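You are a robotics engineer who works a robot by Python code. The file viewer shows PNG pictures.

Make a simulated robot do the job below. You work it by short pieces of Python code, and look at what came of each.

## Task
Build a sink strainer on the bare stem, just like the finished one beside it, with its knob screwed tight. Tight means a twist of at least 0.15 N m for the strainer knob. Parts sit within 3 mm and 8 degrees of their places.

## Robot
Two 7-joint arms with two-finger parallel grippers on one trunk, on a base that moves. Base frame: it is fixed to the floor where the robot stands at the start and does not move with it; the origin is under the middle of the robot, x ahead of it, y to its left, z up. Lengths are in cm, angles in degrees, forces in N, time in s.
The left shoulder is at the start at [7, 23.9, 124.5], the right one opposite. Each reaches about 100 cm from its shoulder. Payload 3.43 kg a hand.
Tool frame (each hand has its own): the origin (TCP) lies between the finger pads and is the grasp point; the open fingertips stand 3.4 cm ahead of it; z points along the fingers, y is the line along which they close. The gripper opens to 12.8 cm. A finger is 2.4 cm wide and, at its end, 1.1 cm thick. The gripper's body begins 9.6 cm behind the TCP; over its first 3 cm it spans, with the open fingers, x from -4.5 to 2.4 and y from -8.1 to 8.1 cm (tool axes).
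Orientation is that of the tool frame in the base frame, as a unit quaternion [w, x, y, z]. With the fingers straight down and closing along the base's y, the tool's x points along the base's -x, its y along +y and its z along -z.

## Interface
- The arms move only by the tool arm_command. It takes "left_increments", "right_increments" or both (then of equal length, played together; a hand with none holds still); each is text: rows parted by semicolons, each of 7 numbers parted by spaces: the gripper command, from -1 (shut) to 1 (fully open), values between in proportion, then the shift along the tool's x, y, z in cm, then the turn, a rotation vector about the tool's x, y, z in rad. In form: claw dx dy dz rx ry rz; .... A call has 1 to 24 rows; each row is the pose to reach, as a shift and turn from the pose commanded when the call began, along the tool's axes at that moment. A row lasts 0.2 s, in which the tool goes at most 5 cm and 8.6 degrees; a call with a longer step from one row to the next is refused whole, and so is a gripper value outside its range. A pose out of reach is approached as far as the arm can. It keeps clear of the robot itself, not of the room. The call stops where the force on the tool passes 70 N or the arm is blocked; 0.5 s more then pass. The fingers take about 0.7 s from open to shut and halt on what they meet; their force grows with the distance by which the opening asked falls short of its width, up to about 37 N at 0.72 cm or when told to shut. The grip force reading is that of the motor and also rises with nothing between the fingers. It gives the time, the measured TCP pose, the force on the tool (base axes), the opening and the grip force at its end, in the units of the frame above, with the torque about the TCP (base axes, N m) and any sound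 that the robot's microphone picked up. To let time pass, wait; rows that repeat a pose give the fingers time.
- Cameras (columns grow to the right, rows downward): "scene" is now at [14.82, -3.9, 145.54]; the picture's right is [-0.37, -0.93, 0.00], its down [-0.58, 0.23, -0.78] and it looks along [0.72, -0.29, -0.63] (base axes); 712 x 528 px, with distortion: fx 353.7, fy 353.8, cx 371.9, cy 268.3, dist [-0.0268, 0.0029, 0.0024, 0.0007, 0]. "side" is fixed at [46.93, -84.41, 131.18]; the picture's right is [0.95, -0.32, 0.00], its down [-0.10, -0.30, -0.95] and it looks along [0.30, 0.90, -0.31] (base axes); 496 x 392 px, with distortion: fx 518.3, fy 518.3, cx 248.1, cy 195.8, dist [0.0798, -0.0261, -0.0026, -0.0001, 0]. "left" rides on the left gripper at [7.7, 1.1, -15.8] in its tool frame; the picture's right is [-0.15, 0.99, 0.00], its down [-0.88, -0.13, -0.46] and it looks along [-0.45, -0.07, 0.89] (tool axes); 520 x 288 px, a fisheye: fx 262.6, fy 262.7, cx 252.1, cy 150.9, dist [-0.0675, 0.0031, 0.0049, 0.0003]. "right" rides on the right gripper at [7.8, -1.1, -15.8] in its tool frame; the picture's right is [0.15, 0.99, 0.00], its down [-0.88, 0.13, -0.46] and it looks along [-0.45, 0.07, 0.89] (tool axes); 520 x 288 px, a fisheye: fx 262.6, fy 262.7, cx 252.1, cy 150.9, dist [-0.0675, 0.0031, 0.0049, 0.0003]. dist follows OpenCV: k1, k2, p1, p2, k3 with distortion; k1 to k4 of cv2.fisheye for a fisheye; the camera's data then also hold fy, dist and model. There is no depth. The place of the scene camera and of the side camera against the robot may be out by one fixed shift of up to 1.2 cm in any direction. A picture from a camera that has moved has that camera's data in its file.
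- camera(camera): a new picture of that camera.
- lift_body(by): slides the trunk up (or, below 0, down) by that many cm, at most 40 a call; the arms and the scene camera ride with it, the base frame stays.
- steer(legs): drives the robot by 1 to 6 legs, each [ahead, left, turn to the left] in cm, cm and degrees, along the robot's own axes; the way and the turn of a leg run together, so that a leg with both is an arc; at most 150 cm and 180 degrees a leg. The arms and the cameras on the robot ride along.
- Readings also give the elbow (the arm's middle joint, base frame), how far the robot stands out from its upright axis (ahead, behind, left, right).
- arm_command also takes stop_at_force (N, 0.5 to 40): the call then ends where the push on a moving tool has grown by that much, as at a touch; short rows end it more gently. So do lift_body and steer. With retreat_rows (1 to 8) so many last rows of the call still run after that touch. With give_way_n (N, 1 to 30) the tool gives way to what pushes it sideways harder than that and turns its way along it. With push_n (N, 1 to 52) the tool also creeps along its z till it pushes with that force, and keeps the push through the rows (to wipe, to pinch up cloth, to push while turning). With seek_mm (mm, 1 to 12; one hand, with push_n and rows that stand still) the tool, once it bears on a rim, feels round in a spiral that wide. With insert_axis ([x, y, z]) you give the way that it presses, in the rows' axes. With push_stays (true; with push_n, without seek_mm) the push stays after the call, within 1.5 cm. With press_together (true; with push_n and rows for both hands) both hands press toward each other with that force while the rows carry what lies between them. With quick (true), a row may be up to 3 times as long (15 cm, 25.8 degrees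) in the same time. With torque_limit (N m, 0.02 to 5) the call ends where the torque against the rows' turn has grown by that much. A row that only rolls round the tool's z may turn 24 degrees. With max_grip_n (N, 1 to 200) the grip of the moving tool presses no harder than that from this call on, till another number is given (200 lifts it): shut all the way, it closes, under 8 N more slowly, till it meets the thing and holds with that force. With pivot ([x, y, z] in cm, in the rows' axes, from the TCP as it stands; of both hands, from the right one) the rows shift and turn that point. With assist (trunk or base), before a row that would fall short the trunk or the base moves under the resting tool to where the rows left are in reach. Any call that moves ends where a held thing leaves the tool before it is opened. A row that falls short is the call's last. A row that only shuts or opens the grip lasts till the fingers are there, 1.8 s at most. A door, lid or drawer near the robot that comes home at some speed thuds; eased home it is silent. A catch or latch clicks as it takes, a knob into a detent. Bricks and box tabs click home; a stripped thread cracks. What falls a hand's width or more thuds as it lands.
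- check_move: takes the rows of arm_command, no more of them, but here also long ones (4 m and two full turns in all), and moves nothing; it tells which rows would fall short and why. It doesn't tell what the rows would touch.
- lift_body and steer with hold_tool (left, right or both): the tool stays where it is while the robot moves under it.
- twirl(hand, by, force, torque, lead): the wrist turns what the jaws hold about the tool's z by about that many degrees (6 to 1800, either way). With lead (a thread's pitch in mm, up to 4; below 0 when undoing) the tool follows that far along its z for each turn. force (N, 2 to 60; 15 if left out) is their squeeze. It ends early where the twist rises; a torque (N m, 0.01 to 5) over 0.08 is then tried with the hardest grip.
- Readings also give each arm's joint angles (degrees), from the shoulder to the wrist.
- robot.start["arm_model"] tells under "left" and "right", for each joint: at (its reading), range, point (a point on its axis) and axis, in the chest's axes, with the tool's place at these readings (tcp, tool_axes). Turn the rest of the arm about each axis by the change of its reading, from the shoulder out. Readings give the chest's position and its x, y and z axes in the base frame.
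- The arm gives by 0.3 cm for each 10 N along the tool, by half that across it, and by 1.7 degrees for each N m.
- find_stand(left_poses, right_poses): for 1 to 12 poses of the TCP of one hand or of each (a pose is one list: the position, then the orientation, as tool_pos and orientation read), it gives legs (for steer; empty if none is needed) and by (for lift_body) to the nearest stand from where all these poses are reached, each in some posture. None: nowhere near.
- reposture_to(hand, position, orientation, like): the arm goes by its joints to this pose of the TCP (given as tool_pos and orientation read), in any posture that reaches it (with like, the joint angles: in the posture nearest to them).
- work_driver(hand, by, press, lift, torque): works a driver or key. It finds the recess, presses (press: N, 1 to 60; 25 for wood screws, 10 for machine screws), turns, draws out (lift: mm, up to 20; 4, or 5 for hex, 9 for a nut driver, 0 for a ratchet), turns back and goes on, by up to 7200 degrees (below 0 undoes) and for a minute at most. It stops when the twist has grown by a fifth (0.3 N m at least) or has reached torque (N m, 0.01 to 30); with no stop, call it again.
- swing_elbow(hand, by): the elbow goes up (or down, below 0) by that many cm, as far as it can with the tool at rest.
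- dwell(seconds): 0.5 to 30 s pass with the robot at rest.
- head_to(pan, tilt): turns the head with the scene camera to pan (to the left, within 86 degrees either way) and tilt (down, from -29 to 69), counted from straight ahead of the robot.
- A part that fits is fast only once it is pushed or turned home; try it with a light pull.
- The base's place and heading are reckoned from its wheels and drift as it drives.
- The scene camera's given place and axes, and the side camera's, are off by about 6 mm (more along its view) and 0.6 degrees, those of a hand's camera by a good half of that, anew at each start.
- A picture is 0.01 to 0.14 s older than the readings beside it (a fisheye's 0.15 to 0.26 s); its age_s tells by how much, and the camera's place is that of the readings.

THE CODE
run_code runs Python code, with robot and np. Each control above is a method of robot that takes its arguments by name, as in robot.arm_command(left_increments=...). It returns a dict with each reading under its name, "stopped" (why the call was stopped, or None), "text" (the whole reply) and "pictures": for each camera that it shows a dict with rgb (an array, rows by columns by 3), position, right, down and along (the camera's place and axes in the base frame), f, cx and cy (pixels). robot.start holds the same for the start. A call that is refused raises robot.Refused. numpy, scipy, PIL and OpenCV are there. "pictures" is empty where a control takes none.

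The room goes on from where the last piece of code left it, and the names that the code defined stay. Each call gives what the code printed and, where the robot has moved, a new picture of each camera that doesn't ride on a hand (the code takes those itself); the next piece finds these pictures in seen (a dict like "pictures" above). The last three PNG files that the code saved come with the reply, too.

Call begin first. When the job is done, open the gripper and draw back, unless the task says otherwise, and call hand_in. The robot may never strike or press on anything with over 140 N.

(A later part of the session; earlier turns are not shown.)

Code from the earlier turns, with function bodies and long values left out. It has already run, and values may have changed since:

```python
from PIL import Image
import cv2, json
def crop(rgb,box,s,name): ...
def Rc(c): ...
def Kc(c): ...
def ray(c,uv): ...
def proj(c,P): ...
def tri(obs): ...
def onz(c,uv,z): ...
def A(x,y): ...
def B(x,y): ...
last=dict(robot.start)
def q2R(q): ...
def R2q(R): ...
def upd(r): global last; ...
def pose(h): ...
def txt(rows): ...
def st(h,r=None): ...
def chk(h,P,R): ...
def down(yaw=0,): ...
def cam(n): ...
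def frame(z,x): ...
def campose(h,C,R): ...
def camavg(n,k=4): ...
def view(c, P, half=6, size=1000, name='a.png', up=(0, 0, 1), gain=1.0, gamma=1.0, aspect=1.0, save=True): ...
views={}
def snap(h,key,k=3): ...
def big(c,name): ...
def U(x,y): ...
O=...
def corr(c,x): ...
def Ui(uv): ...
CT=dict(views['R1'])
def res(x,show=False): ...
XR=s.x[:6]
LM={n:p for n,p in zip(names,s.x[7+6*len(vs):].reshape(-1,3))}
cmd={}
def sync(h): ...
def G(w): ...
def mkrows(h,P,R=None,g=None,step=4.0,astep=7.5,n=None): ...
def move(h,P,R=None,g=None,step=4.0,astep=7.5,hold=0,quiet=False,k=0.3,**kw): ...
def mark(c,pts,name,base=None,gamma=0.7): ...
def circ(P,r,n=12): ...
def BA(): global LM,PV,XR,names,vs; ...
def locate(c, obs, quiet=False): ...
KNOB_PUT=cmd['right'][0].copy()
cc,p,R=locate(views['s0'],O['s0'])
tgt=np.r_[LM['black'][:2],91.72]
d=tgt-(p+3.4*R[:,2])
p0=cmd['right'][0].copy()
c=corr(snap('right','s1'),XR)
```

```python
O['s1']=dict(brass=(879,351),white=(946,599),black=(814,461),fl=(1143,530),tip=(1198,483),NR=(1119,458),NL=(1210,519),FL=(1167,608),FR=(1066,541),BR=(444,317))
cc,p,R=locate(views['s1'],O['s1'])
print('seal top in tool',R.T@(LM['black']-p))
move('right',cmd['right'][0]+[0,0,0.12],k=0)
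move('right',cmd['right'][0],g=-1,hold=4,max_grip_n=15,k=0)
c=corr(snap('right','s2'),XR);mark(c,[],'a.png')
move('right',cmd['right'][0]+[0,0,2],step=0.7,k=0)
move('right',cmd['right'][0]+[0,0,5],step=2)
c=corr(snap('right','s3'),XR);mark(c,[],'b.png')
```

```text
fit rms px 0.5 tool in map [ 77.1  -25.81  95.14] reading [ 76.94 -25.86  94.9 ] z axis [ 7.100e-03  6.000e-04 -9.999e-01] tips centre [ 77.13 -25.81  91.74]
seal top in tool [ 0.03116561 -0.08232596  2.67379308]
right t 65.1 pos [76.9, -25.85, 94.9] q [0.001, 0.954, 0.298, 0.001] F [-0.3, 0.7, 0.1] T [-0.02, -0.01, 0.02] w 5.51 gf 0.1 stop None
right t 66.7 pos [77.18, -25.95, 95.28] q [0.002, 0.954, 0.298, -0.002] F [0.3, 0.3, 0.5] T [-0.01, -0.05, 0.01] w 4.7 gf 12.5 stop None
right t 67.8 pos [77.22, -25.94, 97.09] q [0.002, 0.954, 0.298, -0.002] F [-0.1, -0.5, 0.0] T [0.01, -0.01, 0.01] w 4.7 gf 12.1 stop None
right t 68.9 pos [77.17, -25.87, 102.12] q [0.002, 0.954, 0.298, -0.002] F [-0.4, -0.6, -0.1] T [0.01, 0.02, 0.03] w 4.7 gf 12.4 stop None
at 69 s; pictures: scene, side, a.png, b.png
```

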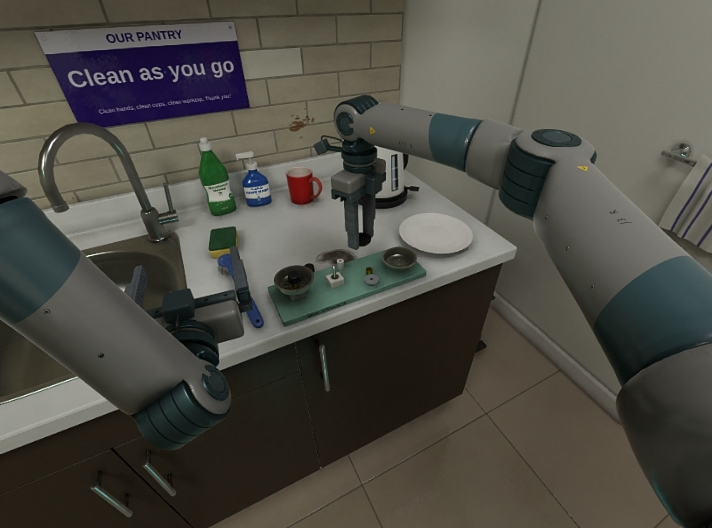

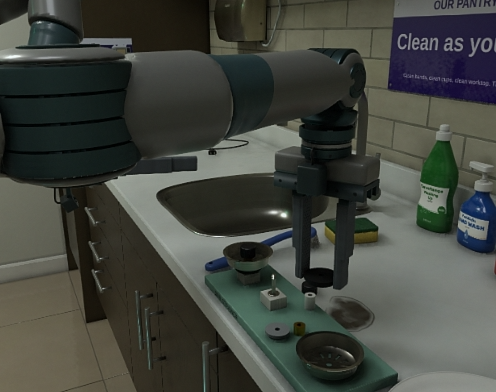

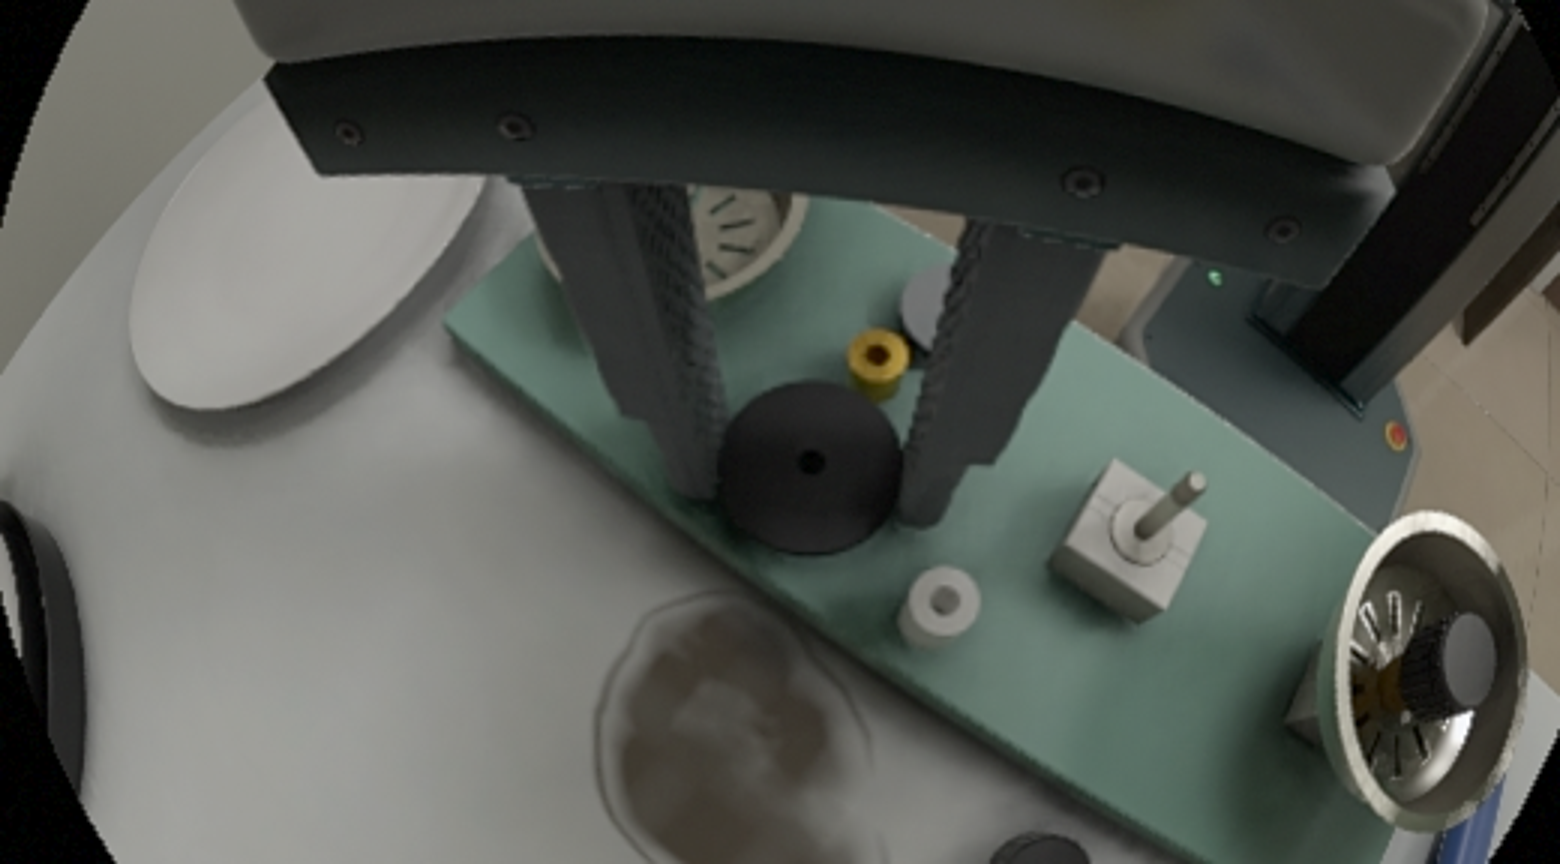

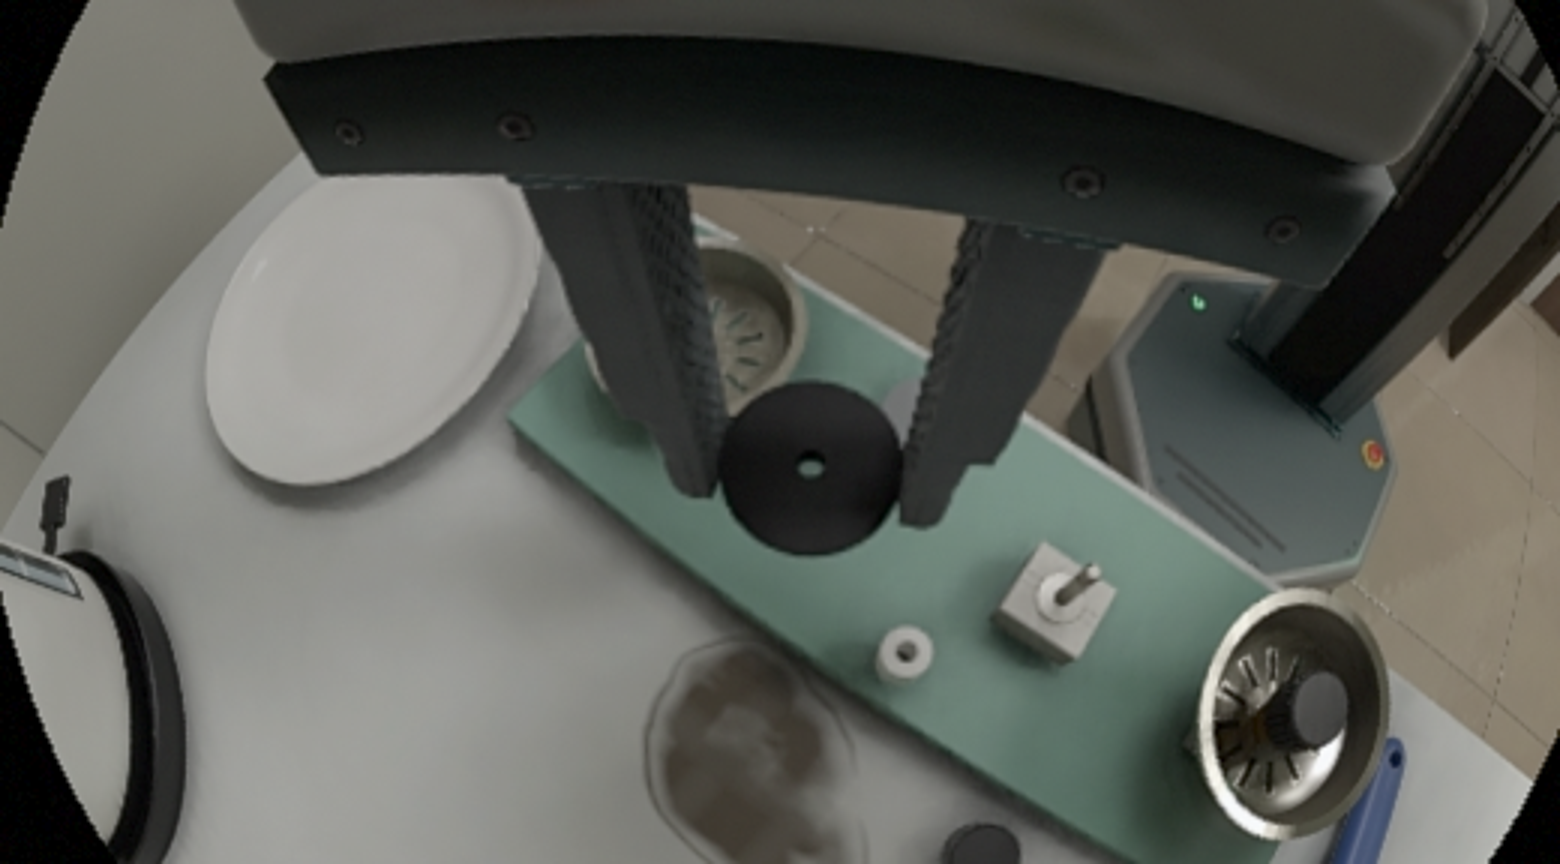

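```python
O['s3']=dict(white=(906,651),fl=(1062,597),tip=(1092,572),NR=(1044,542),NL=(1117,589),FL=(1076,660),FR=(1000,610),BR=(508,416),brush=(1394,758))
BA();CTc=corr(CT,XR)
def intool(uv,z):
    d=ray(CTc,U(*uv));return CTc['position']+d*(z-CTc['position'][2])/d[2]
print('hole in tool',intool((811,462),2.78))
move('right',[73.3,-22.3,102],down(-84),step=2,hold=1)
c=corr(snap('right','s4'),XR);mark(c,[],'a.png')
move('right',[73.3,-18.25,101.0],down(-84),step=1.5,hold=1)
c=corr(snap('right','s5'),XR);mark(c,[],'b.png')
```

```text
R1 rms 0.32 [ 0.08 -0.07 -0.02] [0.31 0.21 0.27]
R3 rms 0.33 [ 0.06 -0.05  0.04] [ 0.18 -0.01  0.04]
R4 rms 0.26 [-0.01 -0.08  0.02] [ 0.1   0.23 -0.38]
R2 rms 0.39 [ 0.03 -0.09  0.01] [0.06 0.01 0.05]
R5 rms 0.23 [ 0.03  0.03 -0.08] [0.   0.1  0.17]
R6 rms 0.27 [-0.03 -0.13 -0.02] [ 0.29  0.32 -0.5 ]
t0 rms 0.35 [ 0.13 -0.04 -0.03] [-0.13 -0.02  0.11]
k0 rms 0.19 [ 0.1   0.05 -0.01] [-0.08  0.12  0.19]
k1 rms 0.27 [0.06 0.04 0.01] [-0.17 -0.08  0.09]
s0 rms 0.22 [-0.   -0.05 -0.09] [0.03 0.04 0.01]
s1 rms 0.33 [-0.03  0.03 -0.04] [0.05 0.05 0.06]
s3 rms 0.29 [0.01 0.03 0.02] [ 0.06 -0.11  0.08]
[ 0.172 -0.105  0.309] [0.25 0.09 0.03]
BL [77.59 -3.95 91.53]
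BR [ 81.33 -38.19  91.23]
FL [ 74.48 -16.45  93.19]
FR [ 74.83 -19.6   93.17]
NL [ 71.71 -16.76  93.25]
NR [ 72.05 -19.86  93.14]
bh [ 74.19 -34.3   91.7 ]
black [ 77.12 -25.74  92.4 ]
brass [ 73.78 -26.51  92.84]
brush [68.25 -0.4  91.23]
fl [ 73.29 -18.19  93.39]
grey [ 70.74 -25.96  92.32]
knob [ 76.59 -16.58  92.98]
tip [ 73.26 -18.21  96.48]
white [ 77.98 -20.98  93.69]
hole in tool [0.01891707 0.02229593 2.78      ]
right t 71.5 pos [73.39, -22.31, 102.03] q [0.0, 0.671, 0.742, 0.0] F [-0.7, 0.5, 0.3] T [-0.01, -0.01, 0.0] w 4.7 gf 13.0 stop None
right t 72.6 pos [73.18, -18.14, 101.08] q [0.001, 0.671, 0.742, -0.001] F [-0.5, 0.1, -0.5] T [-0.04, 0.02, 0.01] w 4.7 gf 12.9 stop None
at 73 s; pictures: scene, side, a.png, b.png
```

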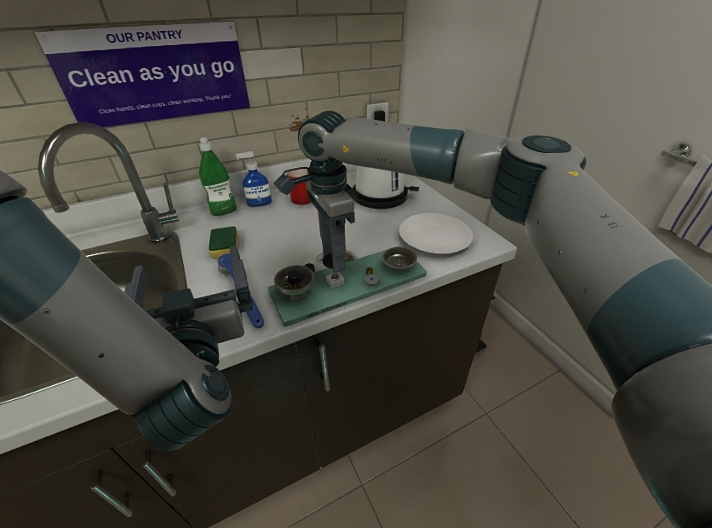

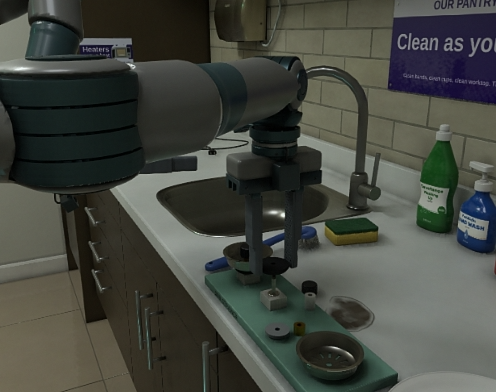

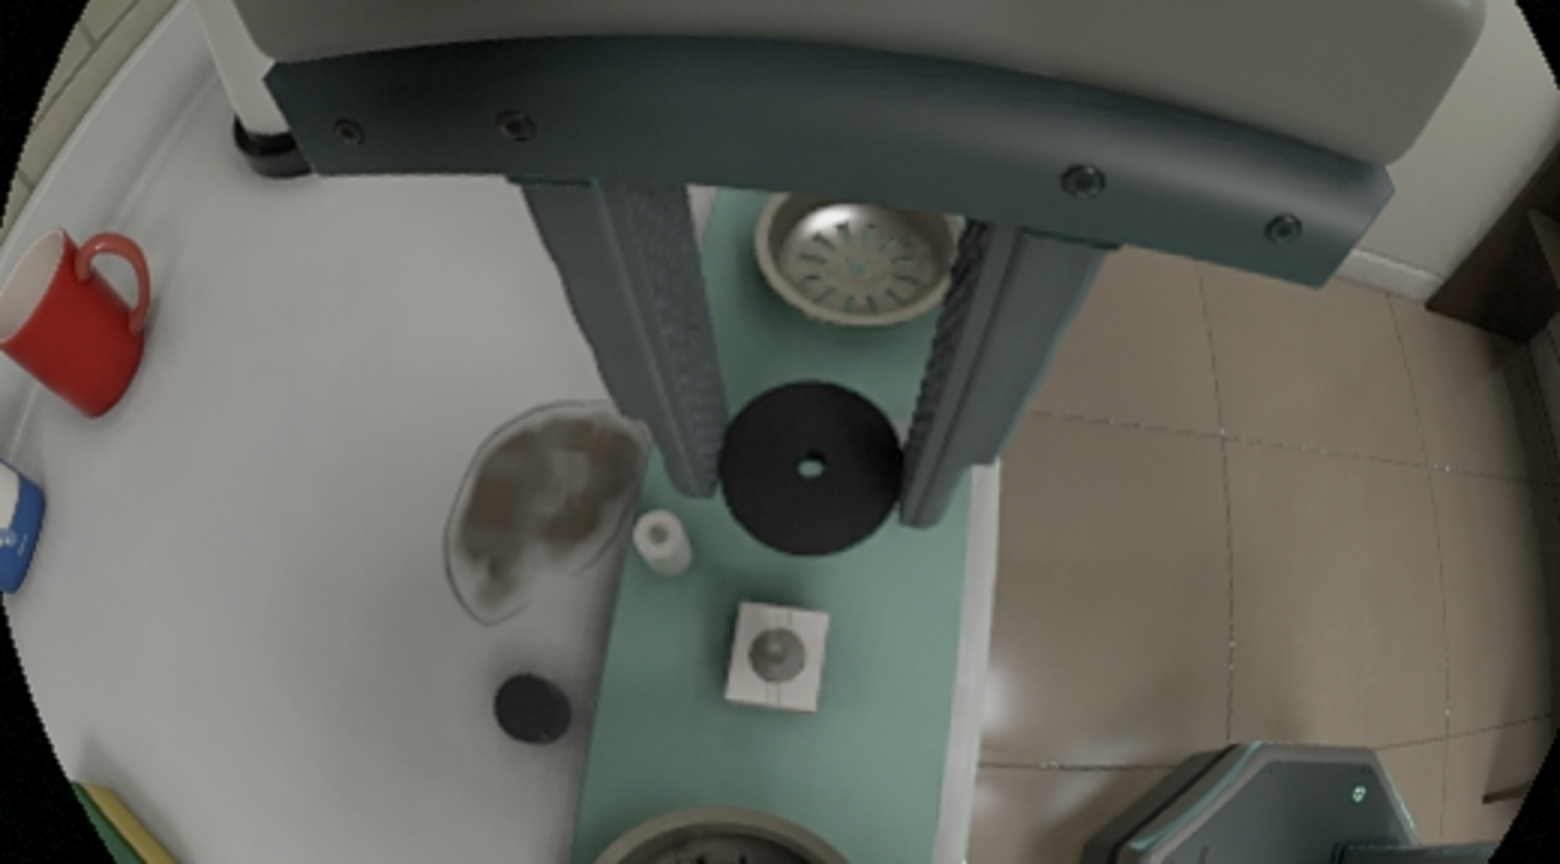

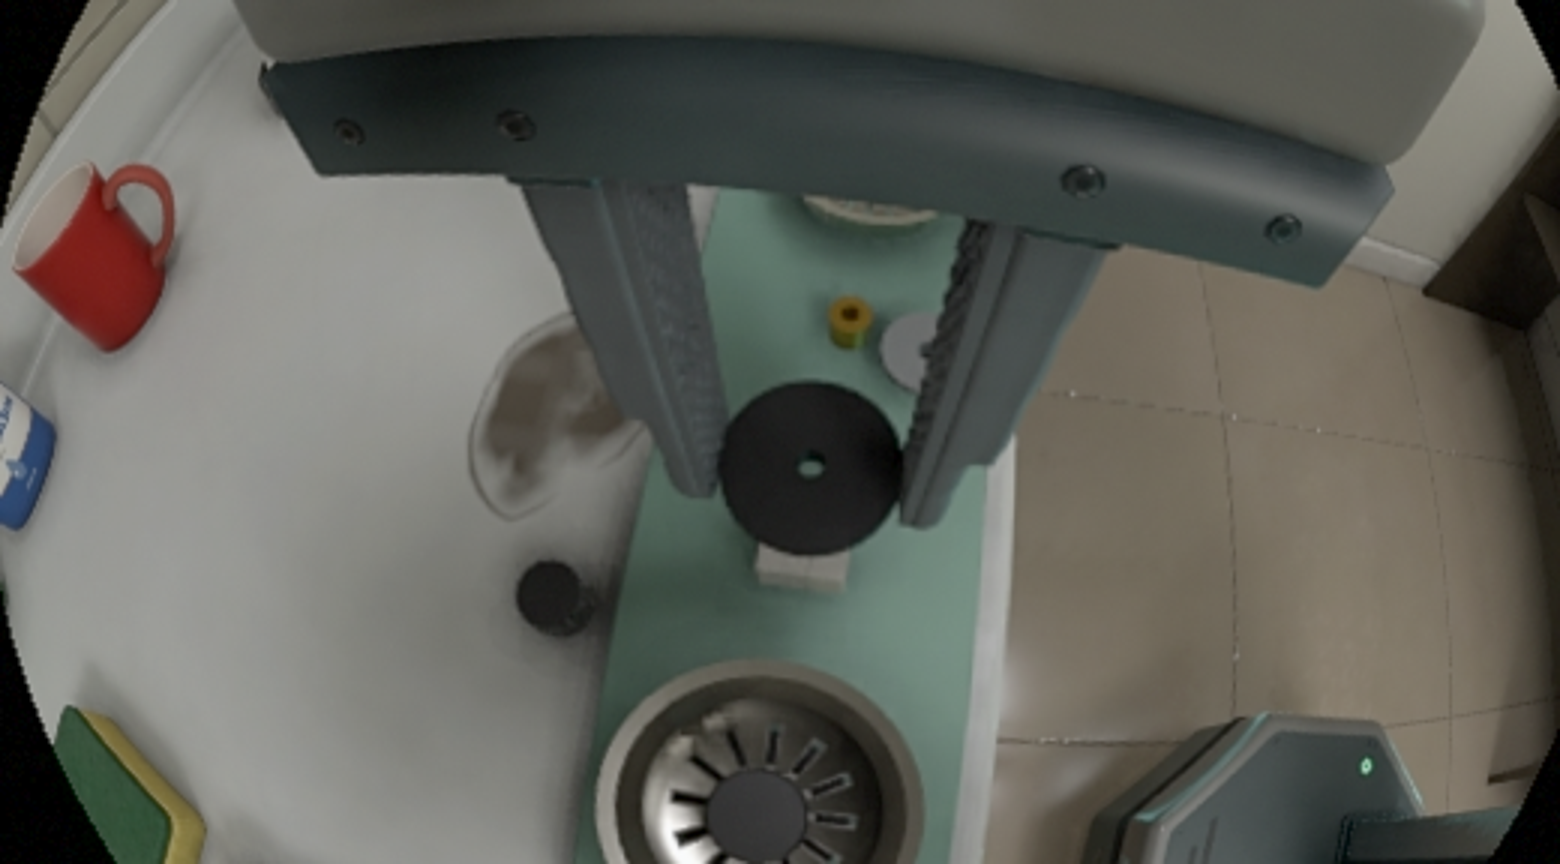

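```python
def zoom(c,box,name,s=4,gamma=0.7,pts=(),grid=20):
    # box in the 3x rotated picture's coordinates; labelled ticks
    im=Image.fromarray((255*(c['rgb']/255.)**gamma).astype(np.uint8)).rotate(180).resize((1560*s,864*s),Image.BICUBIC).crop([b*s for b in box])
    im=np.array(im)
    for x in range(-(-box[0]//grid)*grid,box[2],grid):
        X=int((x+.5-box[0])*s);cv2.line(im,(X,0),(X,8),(255,255,0),1);cv2.putText(im,str(x),(X-14,22),0,0.4,(255,255,0),1)
    for y in range(-(-box[1]//grid)*grid,box[3],grid):
        Y=int((y+.5-box[1])*s);cv2.line(im,(0,Y),(8,Y),(255,255,0),1);cv2.putText(im,str(y),(10,Y+4),0,0.4,(255,255,0),1)
    for P in pts:
        u=Ui(proj(c,P)[0]);cv2.drawMarker(im,(int((u[0]+.5-box[0])*s),int((u[1]+.5-box[1])*s)),(255,0,0),cv2.MARKER_CROSS,9,1)
    Image.fromarray(im).save(name)
O['s4']=dict(white=(658,532),bh=(857,268),FR=(740,602),NR=(828,613),NL=(814,711),FL=(726,698),fl=(777,654),knob2=(528,708))
O['s5']=dict(brass=(850,313),FL=(756,570),NL=(846,580),knob2=(548,594),fk=(756,813))
for v,uv in dict(t0=(1285,631),k0=(1122,351),s0=(1391,684),s1=(1475,662),s3=(1319,708),R6=(1273,533),R3=(343,417)).items(): O[v]['fk']=uv
O['s3']['knob2']=(982,857)
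BA();CTc=corr(CT,XR)
cc,p,R=locate(views['s5'],O['s5'])
H=intool((811,462),2.78);H[2]=3.68
print('hole bottom',p+R@H,'tip',LM['tip'])
zoom(cc,(700,280,940,620),'a.png',s=3,pts=[LM[n] for n in O['s5']]+[LM['tip']])
crop(seen['side']['rgb'],(235,235,315,315),12,'b.png')
```

```text
R1 rms 0.3 [ 0.08 -0.07 -0.02] [0.3  0.21 0.27]
R3 rms 0.39 [ 0.05 -0.01  0.02] [ 0.27 -0.02  0.19]
R4 rms 0.3 [-0.01 -0.08  0.02] [ 0.09  0.22 -0.41]
R2 rms 0.4 [ 0.04 -0.1   0.02] [ 0.06 -0.    0.08]
R5 rms 0.24 [ 0.03  0.03 -0.08] [-0.    0.1   0.15]
R6 rms 0.26 [-0.02 -0.12 -0.01] [ 0.31  0.31 -0.54]
t0 rms 0.35 [ 0.14 -0.02 -0.01] [-0.06 -0.04  0.06]
k0 rms 0.19 [ 0.1   0.05 -0.02] [-0.09  0.1   0.17]
k1 rms 0.26 [0.06 0.04 0.  ] [-0.16 -0.11  0.06]
s0 rms 0.23 [ 0.02 -0.04 -0.1 ] [ 0.06  0.01 -0.  ]
s1 rms 0.4 [-0.09 -0.01  0.01] [-0.03  0.21  0.06]
s3 rms 0.28 [0.02 0.04 0.01] [ 0.08 -0.11  0.06]
s4 rms 0.21 [ 0.07 -0.01 -0.01] [-0.01  0.11  0.19]
s5 rms 0.22 [-0.03  0.01 -0.01] [-0.16 -0.09 -0.13]
[ 0.165 -0.081  0.315] [0.32 0.11 0.04]
BL [77.58 -3.92 91.5 ]
BR [ 81.33 -38.2   91.2 ]
FL [ 74.46 -16.44  93.13]
FR [ 74.83 -19.6   93.16]
NL [ 71.71 -16.75  93.23]
NR [ 72.05 -19.87  93.14]
bh [ 74.19 -34.31  91.66]
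black [ 77.12 -25.74  92.37]
brass [ 73.77 -26.51  92.81]
brush [68.26 -0.4  91.24]
fk [72.3  -9.36 97.51]
fl [ 73.29 -18.19  93.37]
grey [ 70.74 -25.96  92.29]
knob [ 76.59 -16.58  92.95]
knob2 [ 81.3  -14.08  91.15]
tip [ 73.25 -18.21  96.46]
white [ 77.97 -20.98  93.67]
fit rms px 0.22 tool in map [ 73.21 -18.21 101.02] reading [ 73.18 -18.14 101.08] z axis [-0.0033 -0.0043 -1.    ] tips centre [ 73.2  -18.23  97.62]
hole bottom [ 73.21498223 -18.20769588  97.34244726] tip [ 73.24998038 -18.21229067  96.45502657]
at 73 s; pictures: a.png, b.png
```

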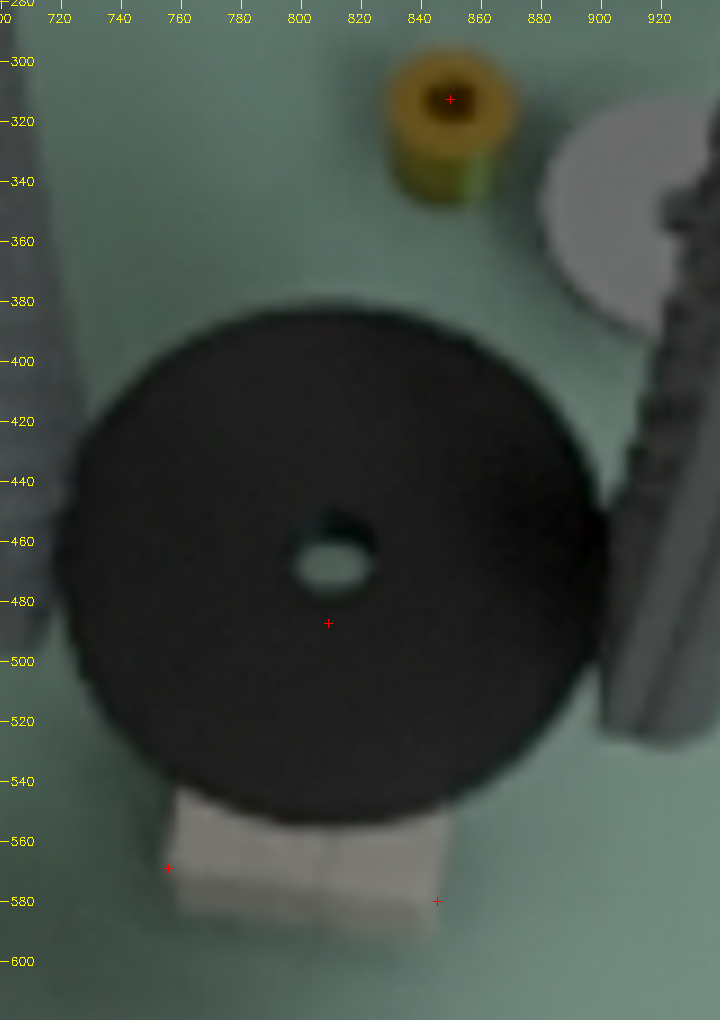

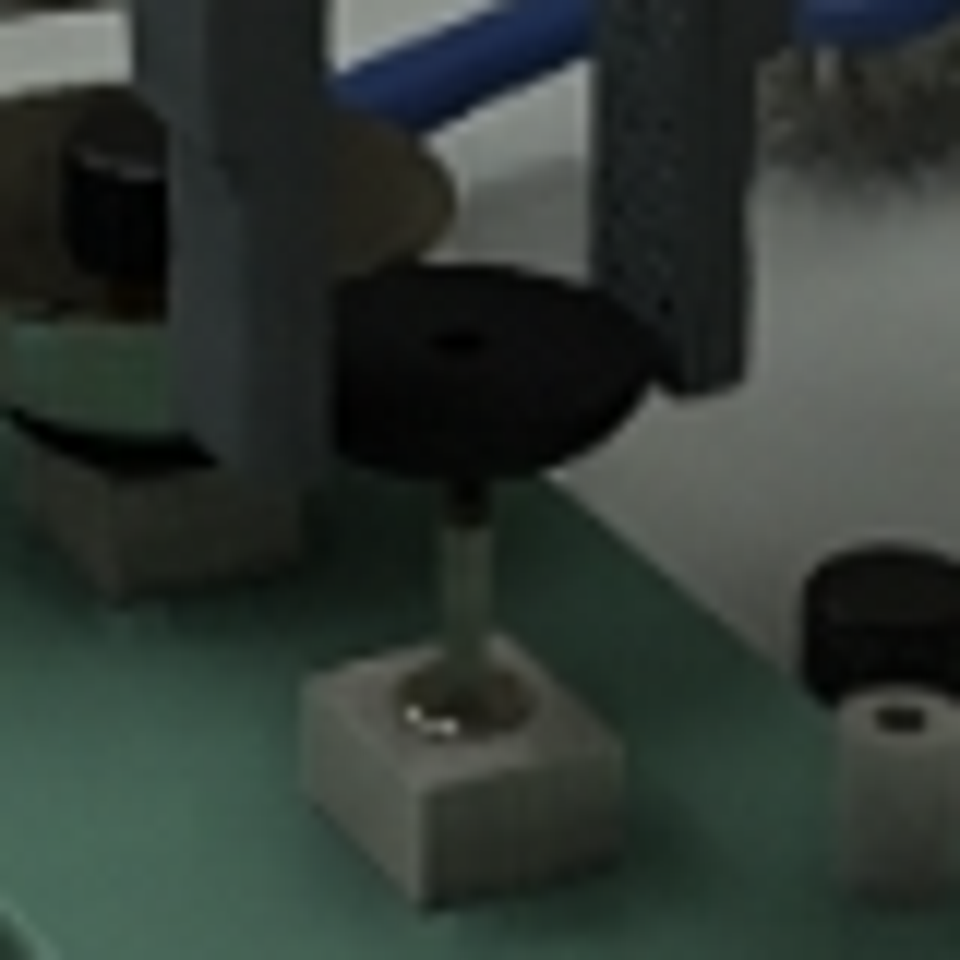

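```python
p0=cmd['right'][0].copy()
move('right',p0+[0.07,0,-0.4],k=0,hold=1)
r=move('right',p0+[0.07,0,-2.4],step=0.1,stop_at_force=3,k=0)
c=corr(snap('right','s6'),XR);zoom(c,(660,340,960,640),'a.png',s=3)
crop(cam('side')['rgb'],(235,235,315,315),12,'b.png')
```

```text
right t 73.2 pos [73.36, -18.27, 100.7] q [-0.001, 0.671, 0.742, -0.001] F [0.0, -0.3, 0.2] T [-0.01, -0.01, -0.02] w 4.7 gf 12.2 stop None
right t 77.9 pos [73.27, -18.28, 98.62] q [0.0, 0.671, 0.742, 0.0] F [0.8, 0.8, -0.5] T [0.01, 0.02, -0.03] w 4.7 gf 12.7 stop None
at 78 s; pictures: scene, side, a.png, b.png
```

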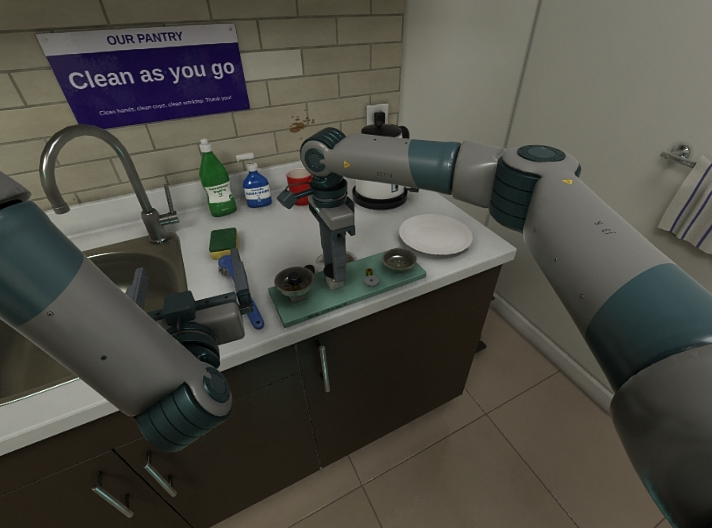

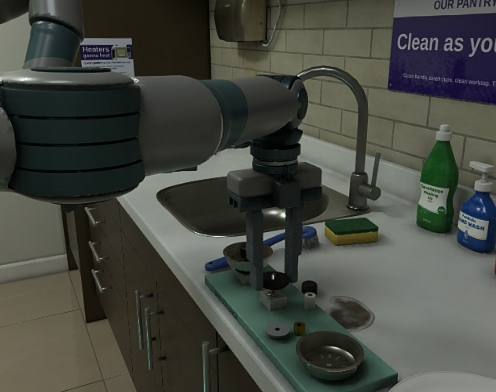

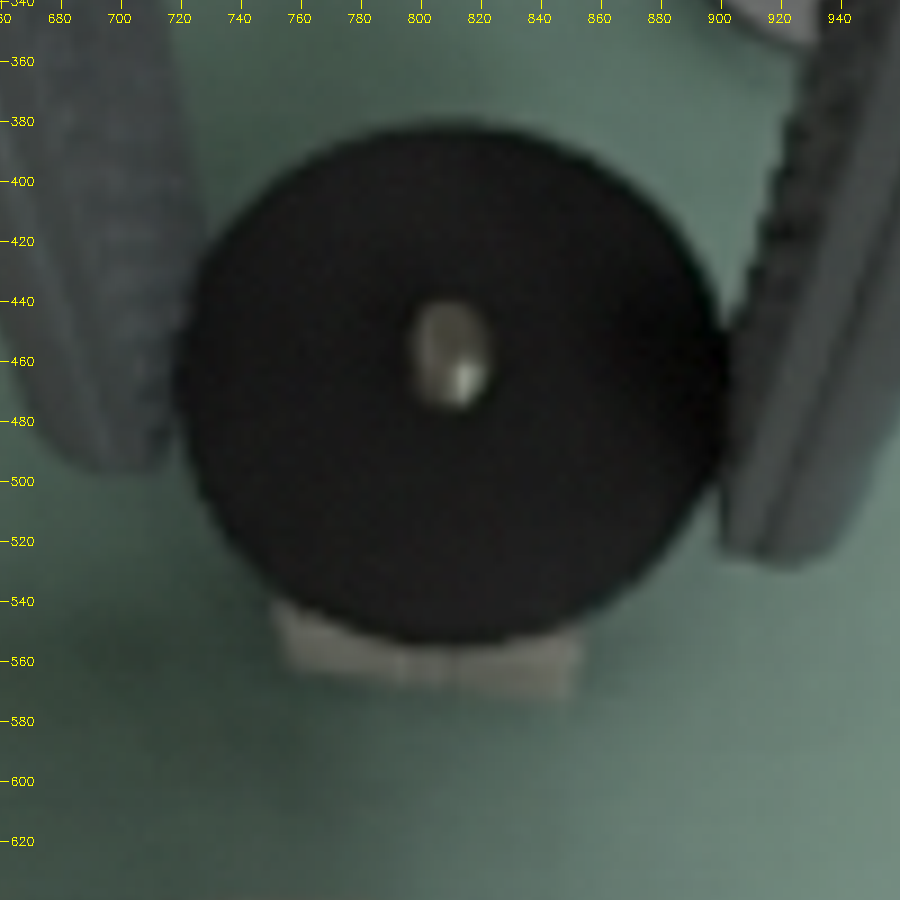

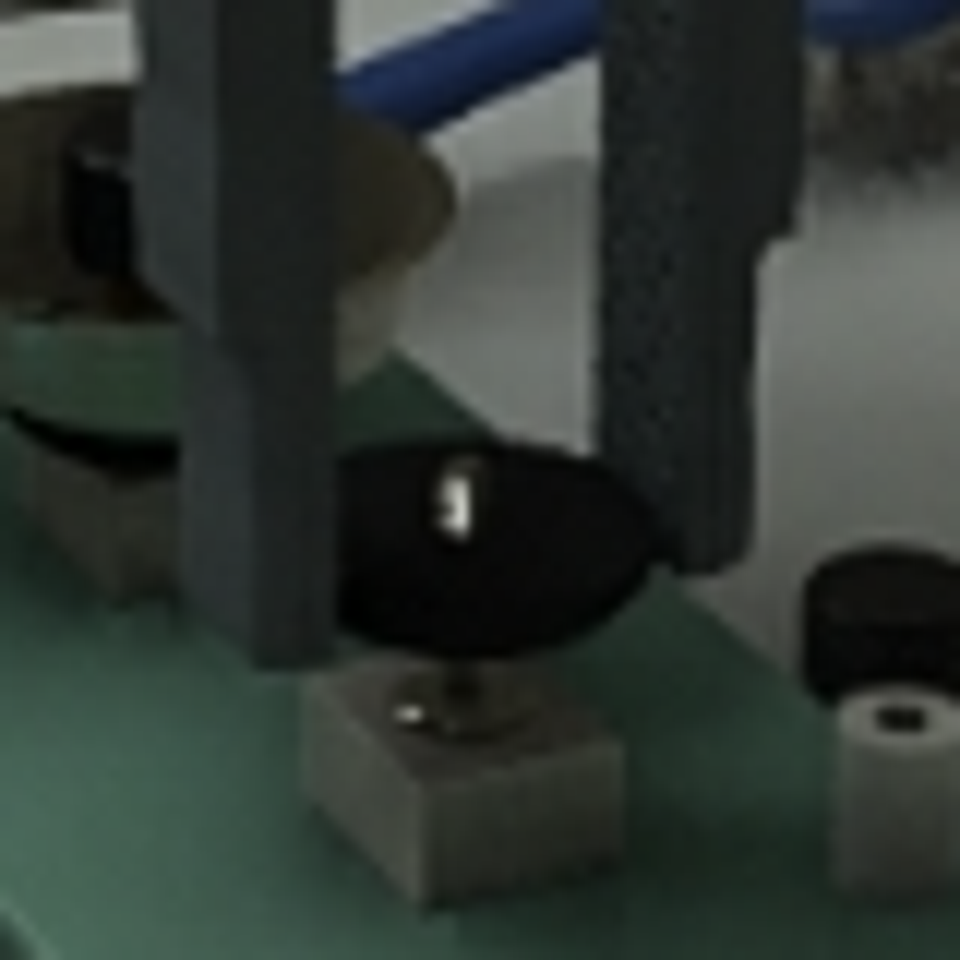

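```python
p0=cmd['right'][0].copy();print(p0)
r=move('right',p0+[0,0,-2.0],step=0.1,stop_at_force=3,k=0)
SEAL_Z=pose('right')[0][2]
if r['stopped'] and SEAL_Z<97.4:
    move('right',cmd['right'][0],g=G(5.5),hold=3,k=0)
    c=corr(snap('right','s7'),XR);mark(c,[],'a.png')
    move('right',cmd['right'][0]+[0,0,6],step=1.2)
    c=corr(snap('right','s8'),XR);mark(c,[],'b.png')
crop(cam('side')['rgb'],(215,230,325,320),10,'c.png')
```

```text
[ 73.334 -18.217  98.624]
right t 82.4 pos [73.27, -18.26, 97.03] q [-0.001, 0.671, 0.742, -0.001] F [-0.5, 0.6, 0.9] T [0.01, 0.06, 0.02] w 4.7 gf 12.2 stop stopped in row 20 (right hand): the force on the tool changed by as much as was asked; the commanded pose now lies on the row's line, as far along as the tool got
right t 83.5 pos [73.32, -18.33, 97.06] q [-0.001, 0.671, 0.742, 0.0] F [0.3, 0.3, -0.5] T [0.0, 0.01, -0.02] w 5.47 gf 0.3 stop None
right t 85.2 pos [73.43, -18.34, 103.09] q [-0.001, 0.671, 0.742, 0.0] F [0.3, -0.6, 0.7] T [0.01, 0.01, 0.03] w 5.47 gf 0.1 stop None
at 85 s; pictures: scene, side, a.png, b.png, c.png
```

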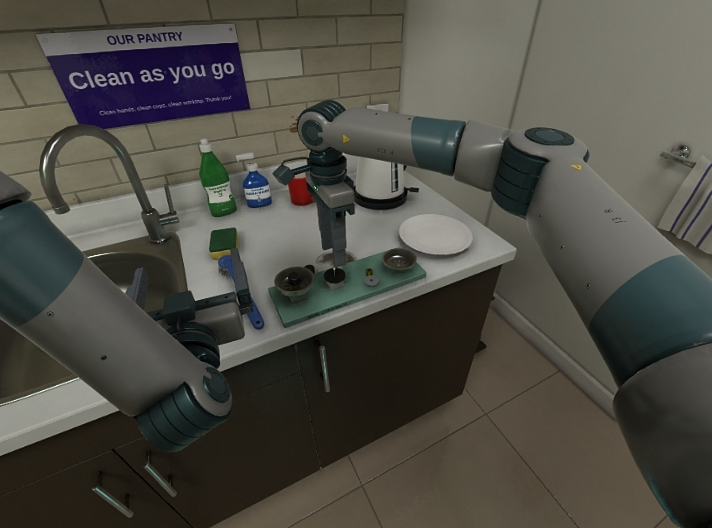

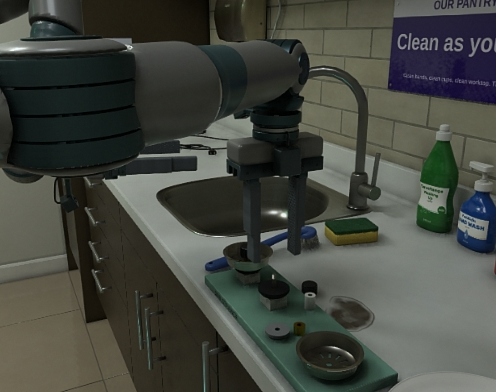

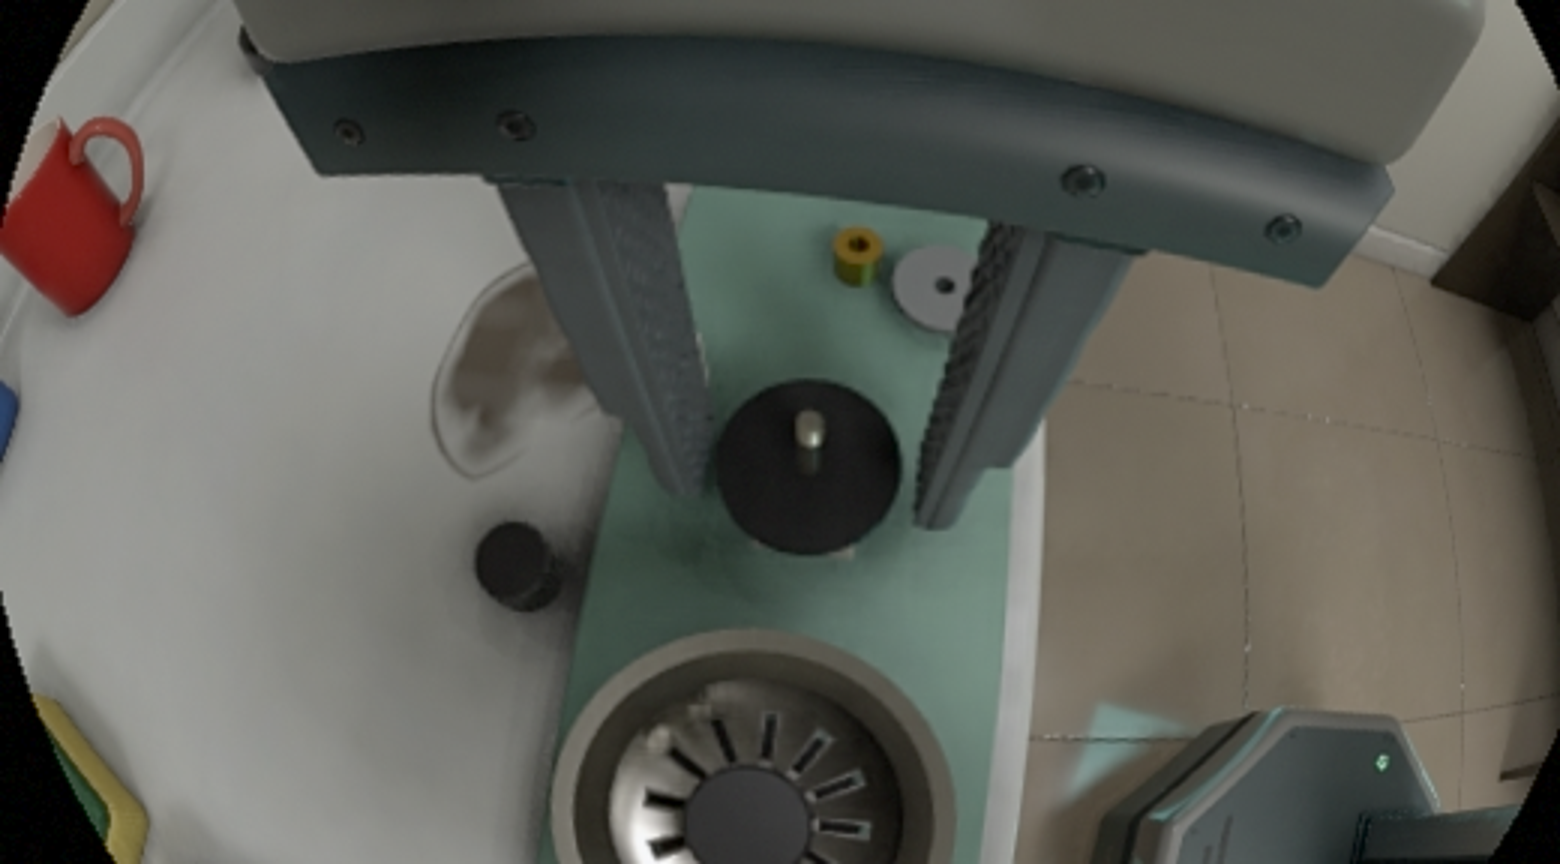

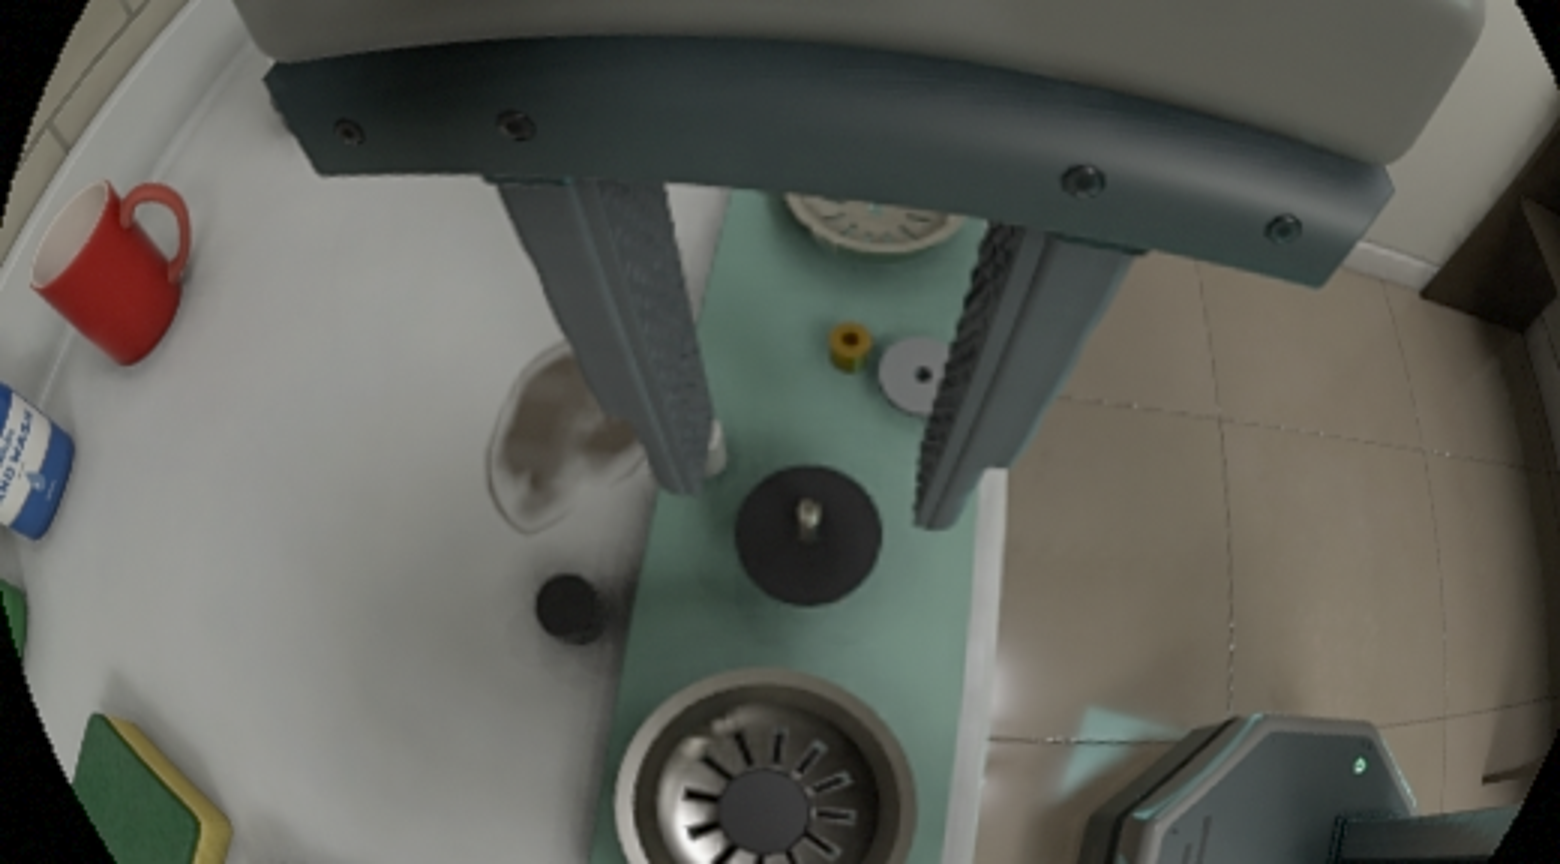

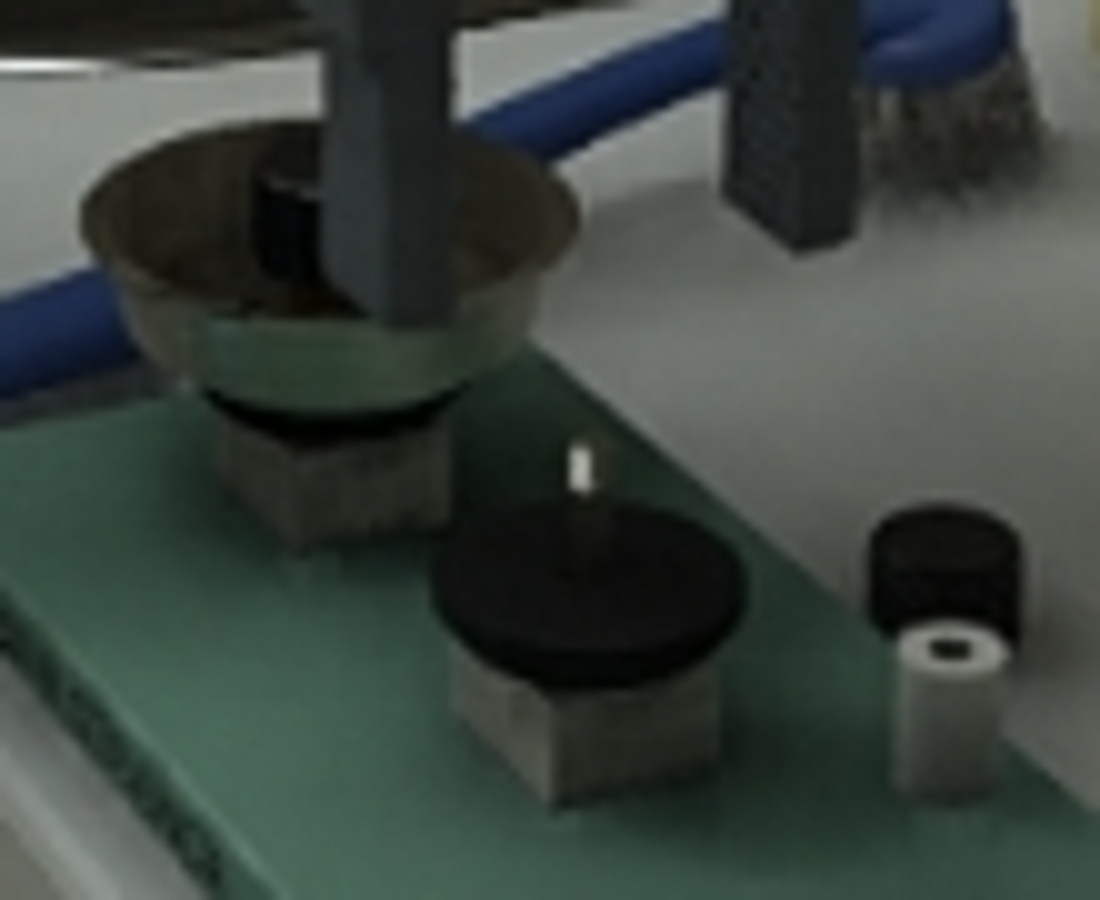

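```python
move('right',[74.2,-30,103],down(-84),g=G(9.3),step=3)
move('right',[74.2,-34.35,100],down(-84),step=2,hold=1)
c=corr(snap('right','b0'),XR);mark(c,circ(LM['bh']+[0,0,2.3],4.05,16)+[LM['bh']],'a.png')
def rect(c,C,half=3.2,n=480):
    u,v=np.meshgrid(np.linspace(-half,half,n),np.linspace(-half,half,n))
    P=np.stack([C[0]-v,C[1]-u,np.full_like(u,C[2])],-1)
    uv=proj(c,P.reshape(-1,3)).reshape(n,n,2).astype(np.float32)
    return cv2.remap(c['rgb'],uv[...,0],uv[...,1],cv2.INTER_CUBIC)
ims=[]
for v,C in [('t0',[72.33,-9.36,94.4]),('s5',[72.33,-9.36,94.4]),('R5',LM['bh']),('R6',LM['bh'])]:
    cc,_,_=locate(views[v],O[v],True);ims.append(rect(cc,np.array(C)))
im=np.vstack([np.hstack(ims[:2]),np.hstack(ims[2:])]);Image.fromarray((255*(im/255.)**0.6).astype(np.uint8)).save('b.png')
```

```text
right t 86.5 pos [74.27, -29.86, 102.84] q [-0.001, 0.667, 0.745, 0.0] F [0.1, 0.1, 0.5] T [-0.02, 0.01, 0.0] w 9.29 gf 0.1 stop None
right t 87.8 pos [74.15, -34.43, 99.97] q [0.0, 0.667, 0.745, -0.001] F [0.1, 0.2, -0.2] T [0.03, -0.02, -0.01] w 9.29 gf 0.1 stop None
at 88 s; pictures: scene, side, a.png, b.png
```

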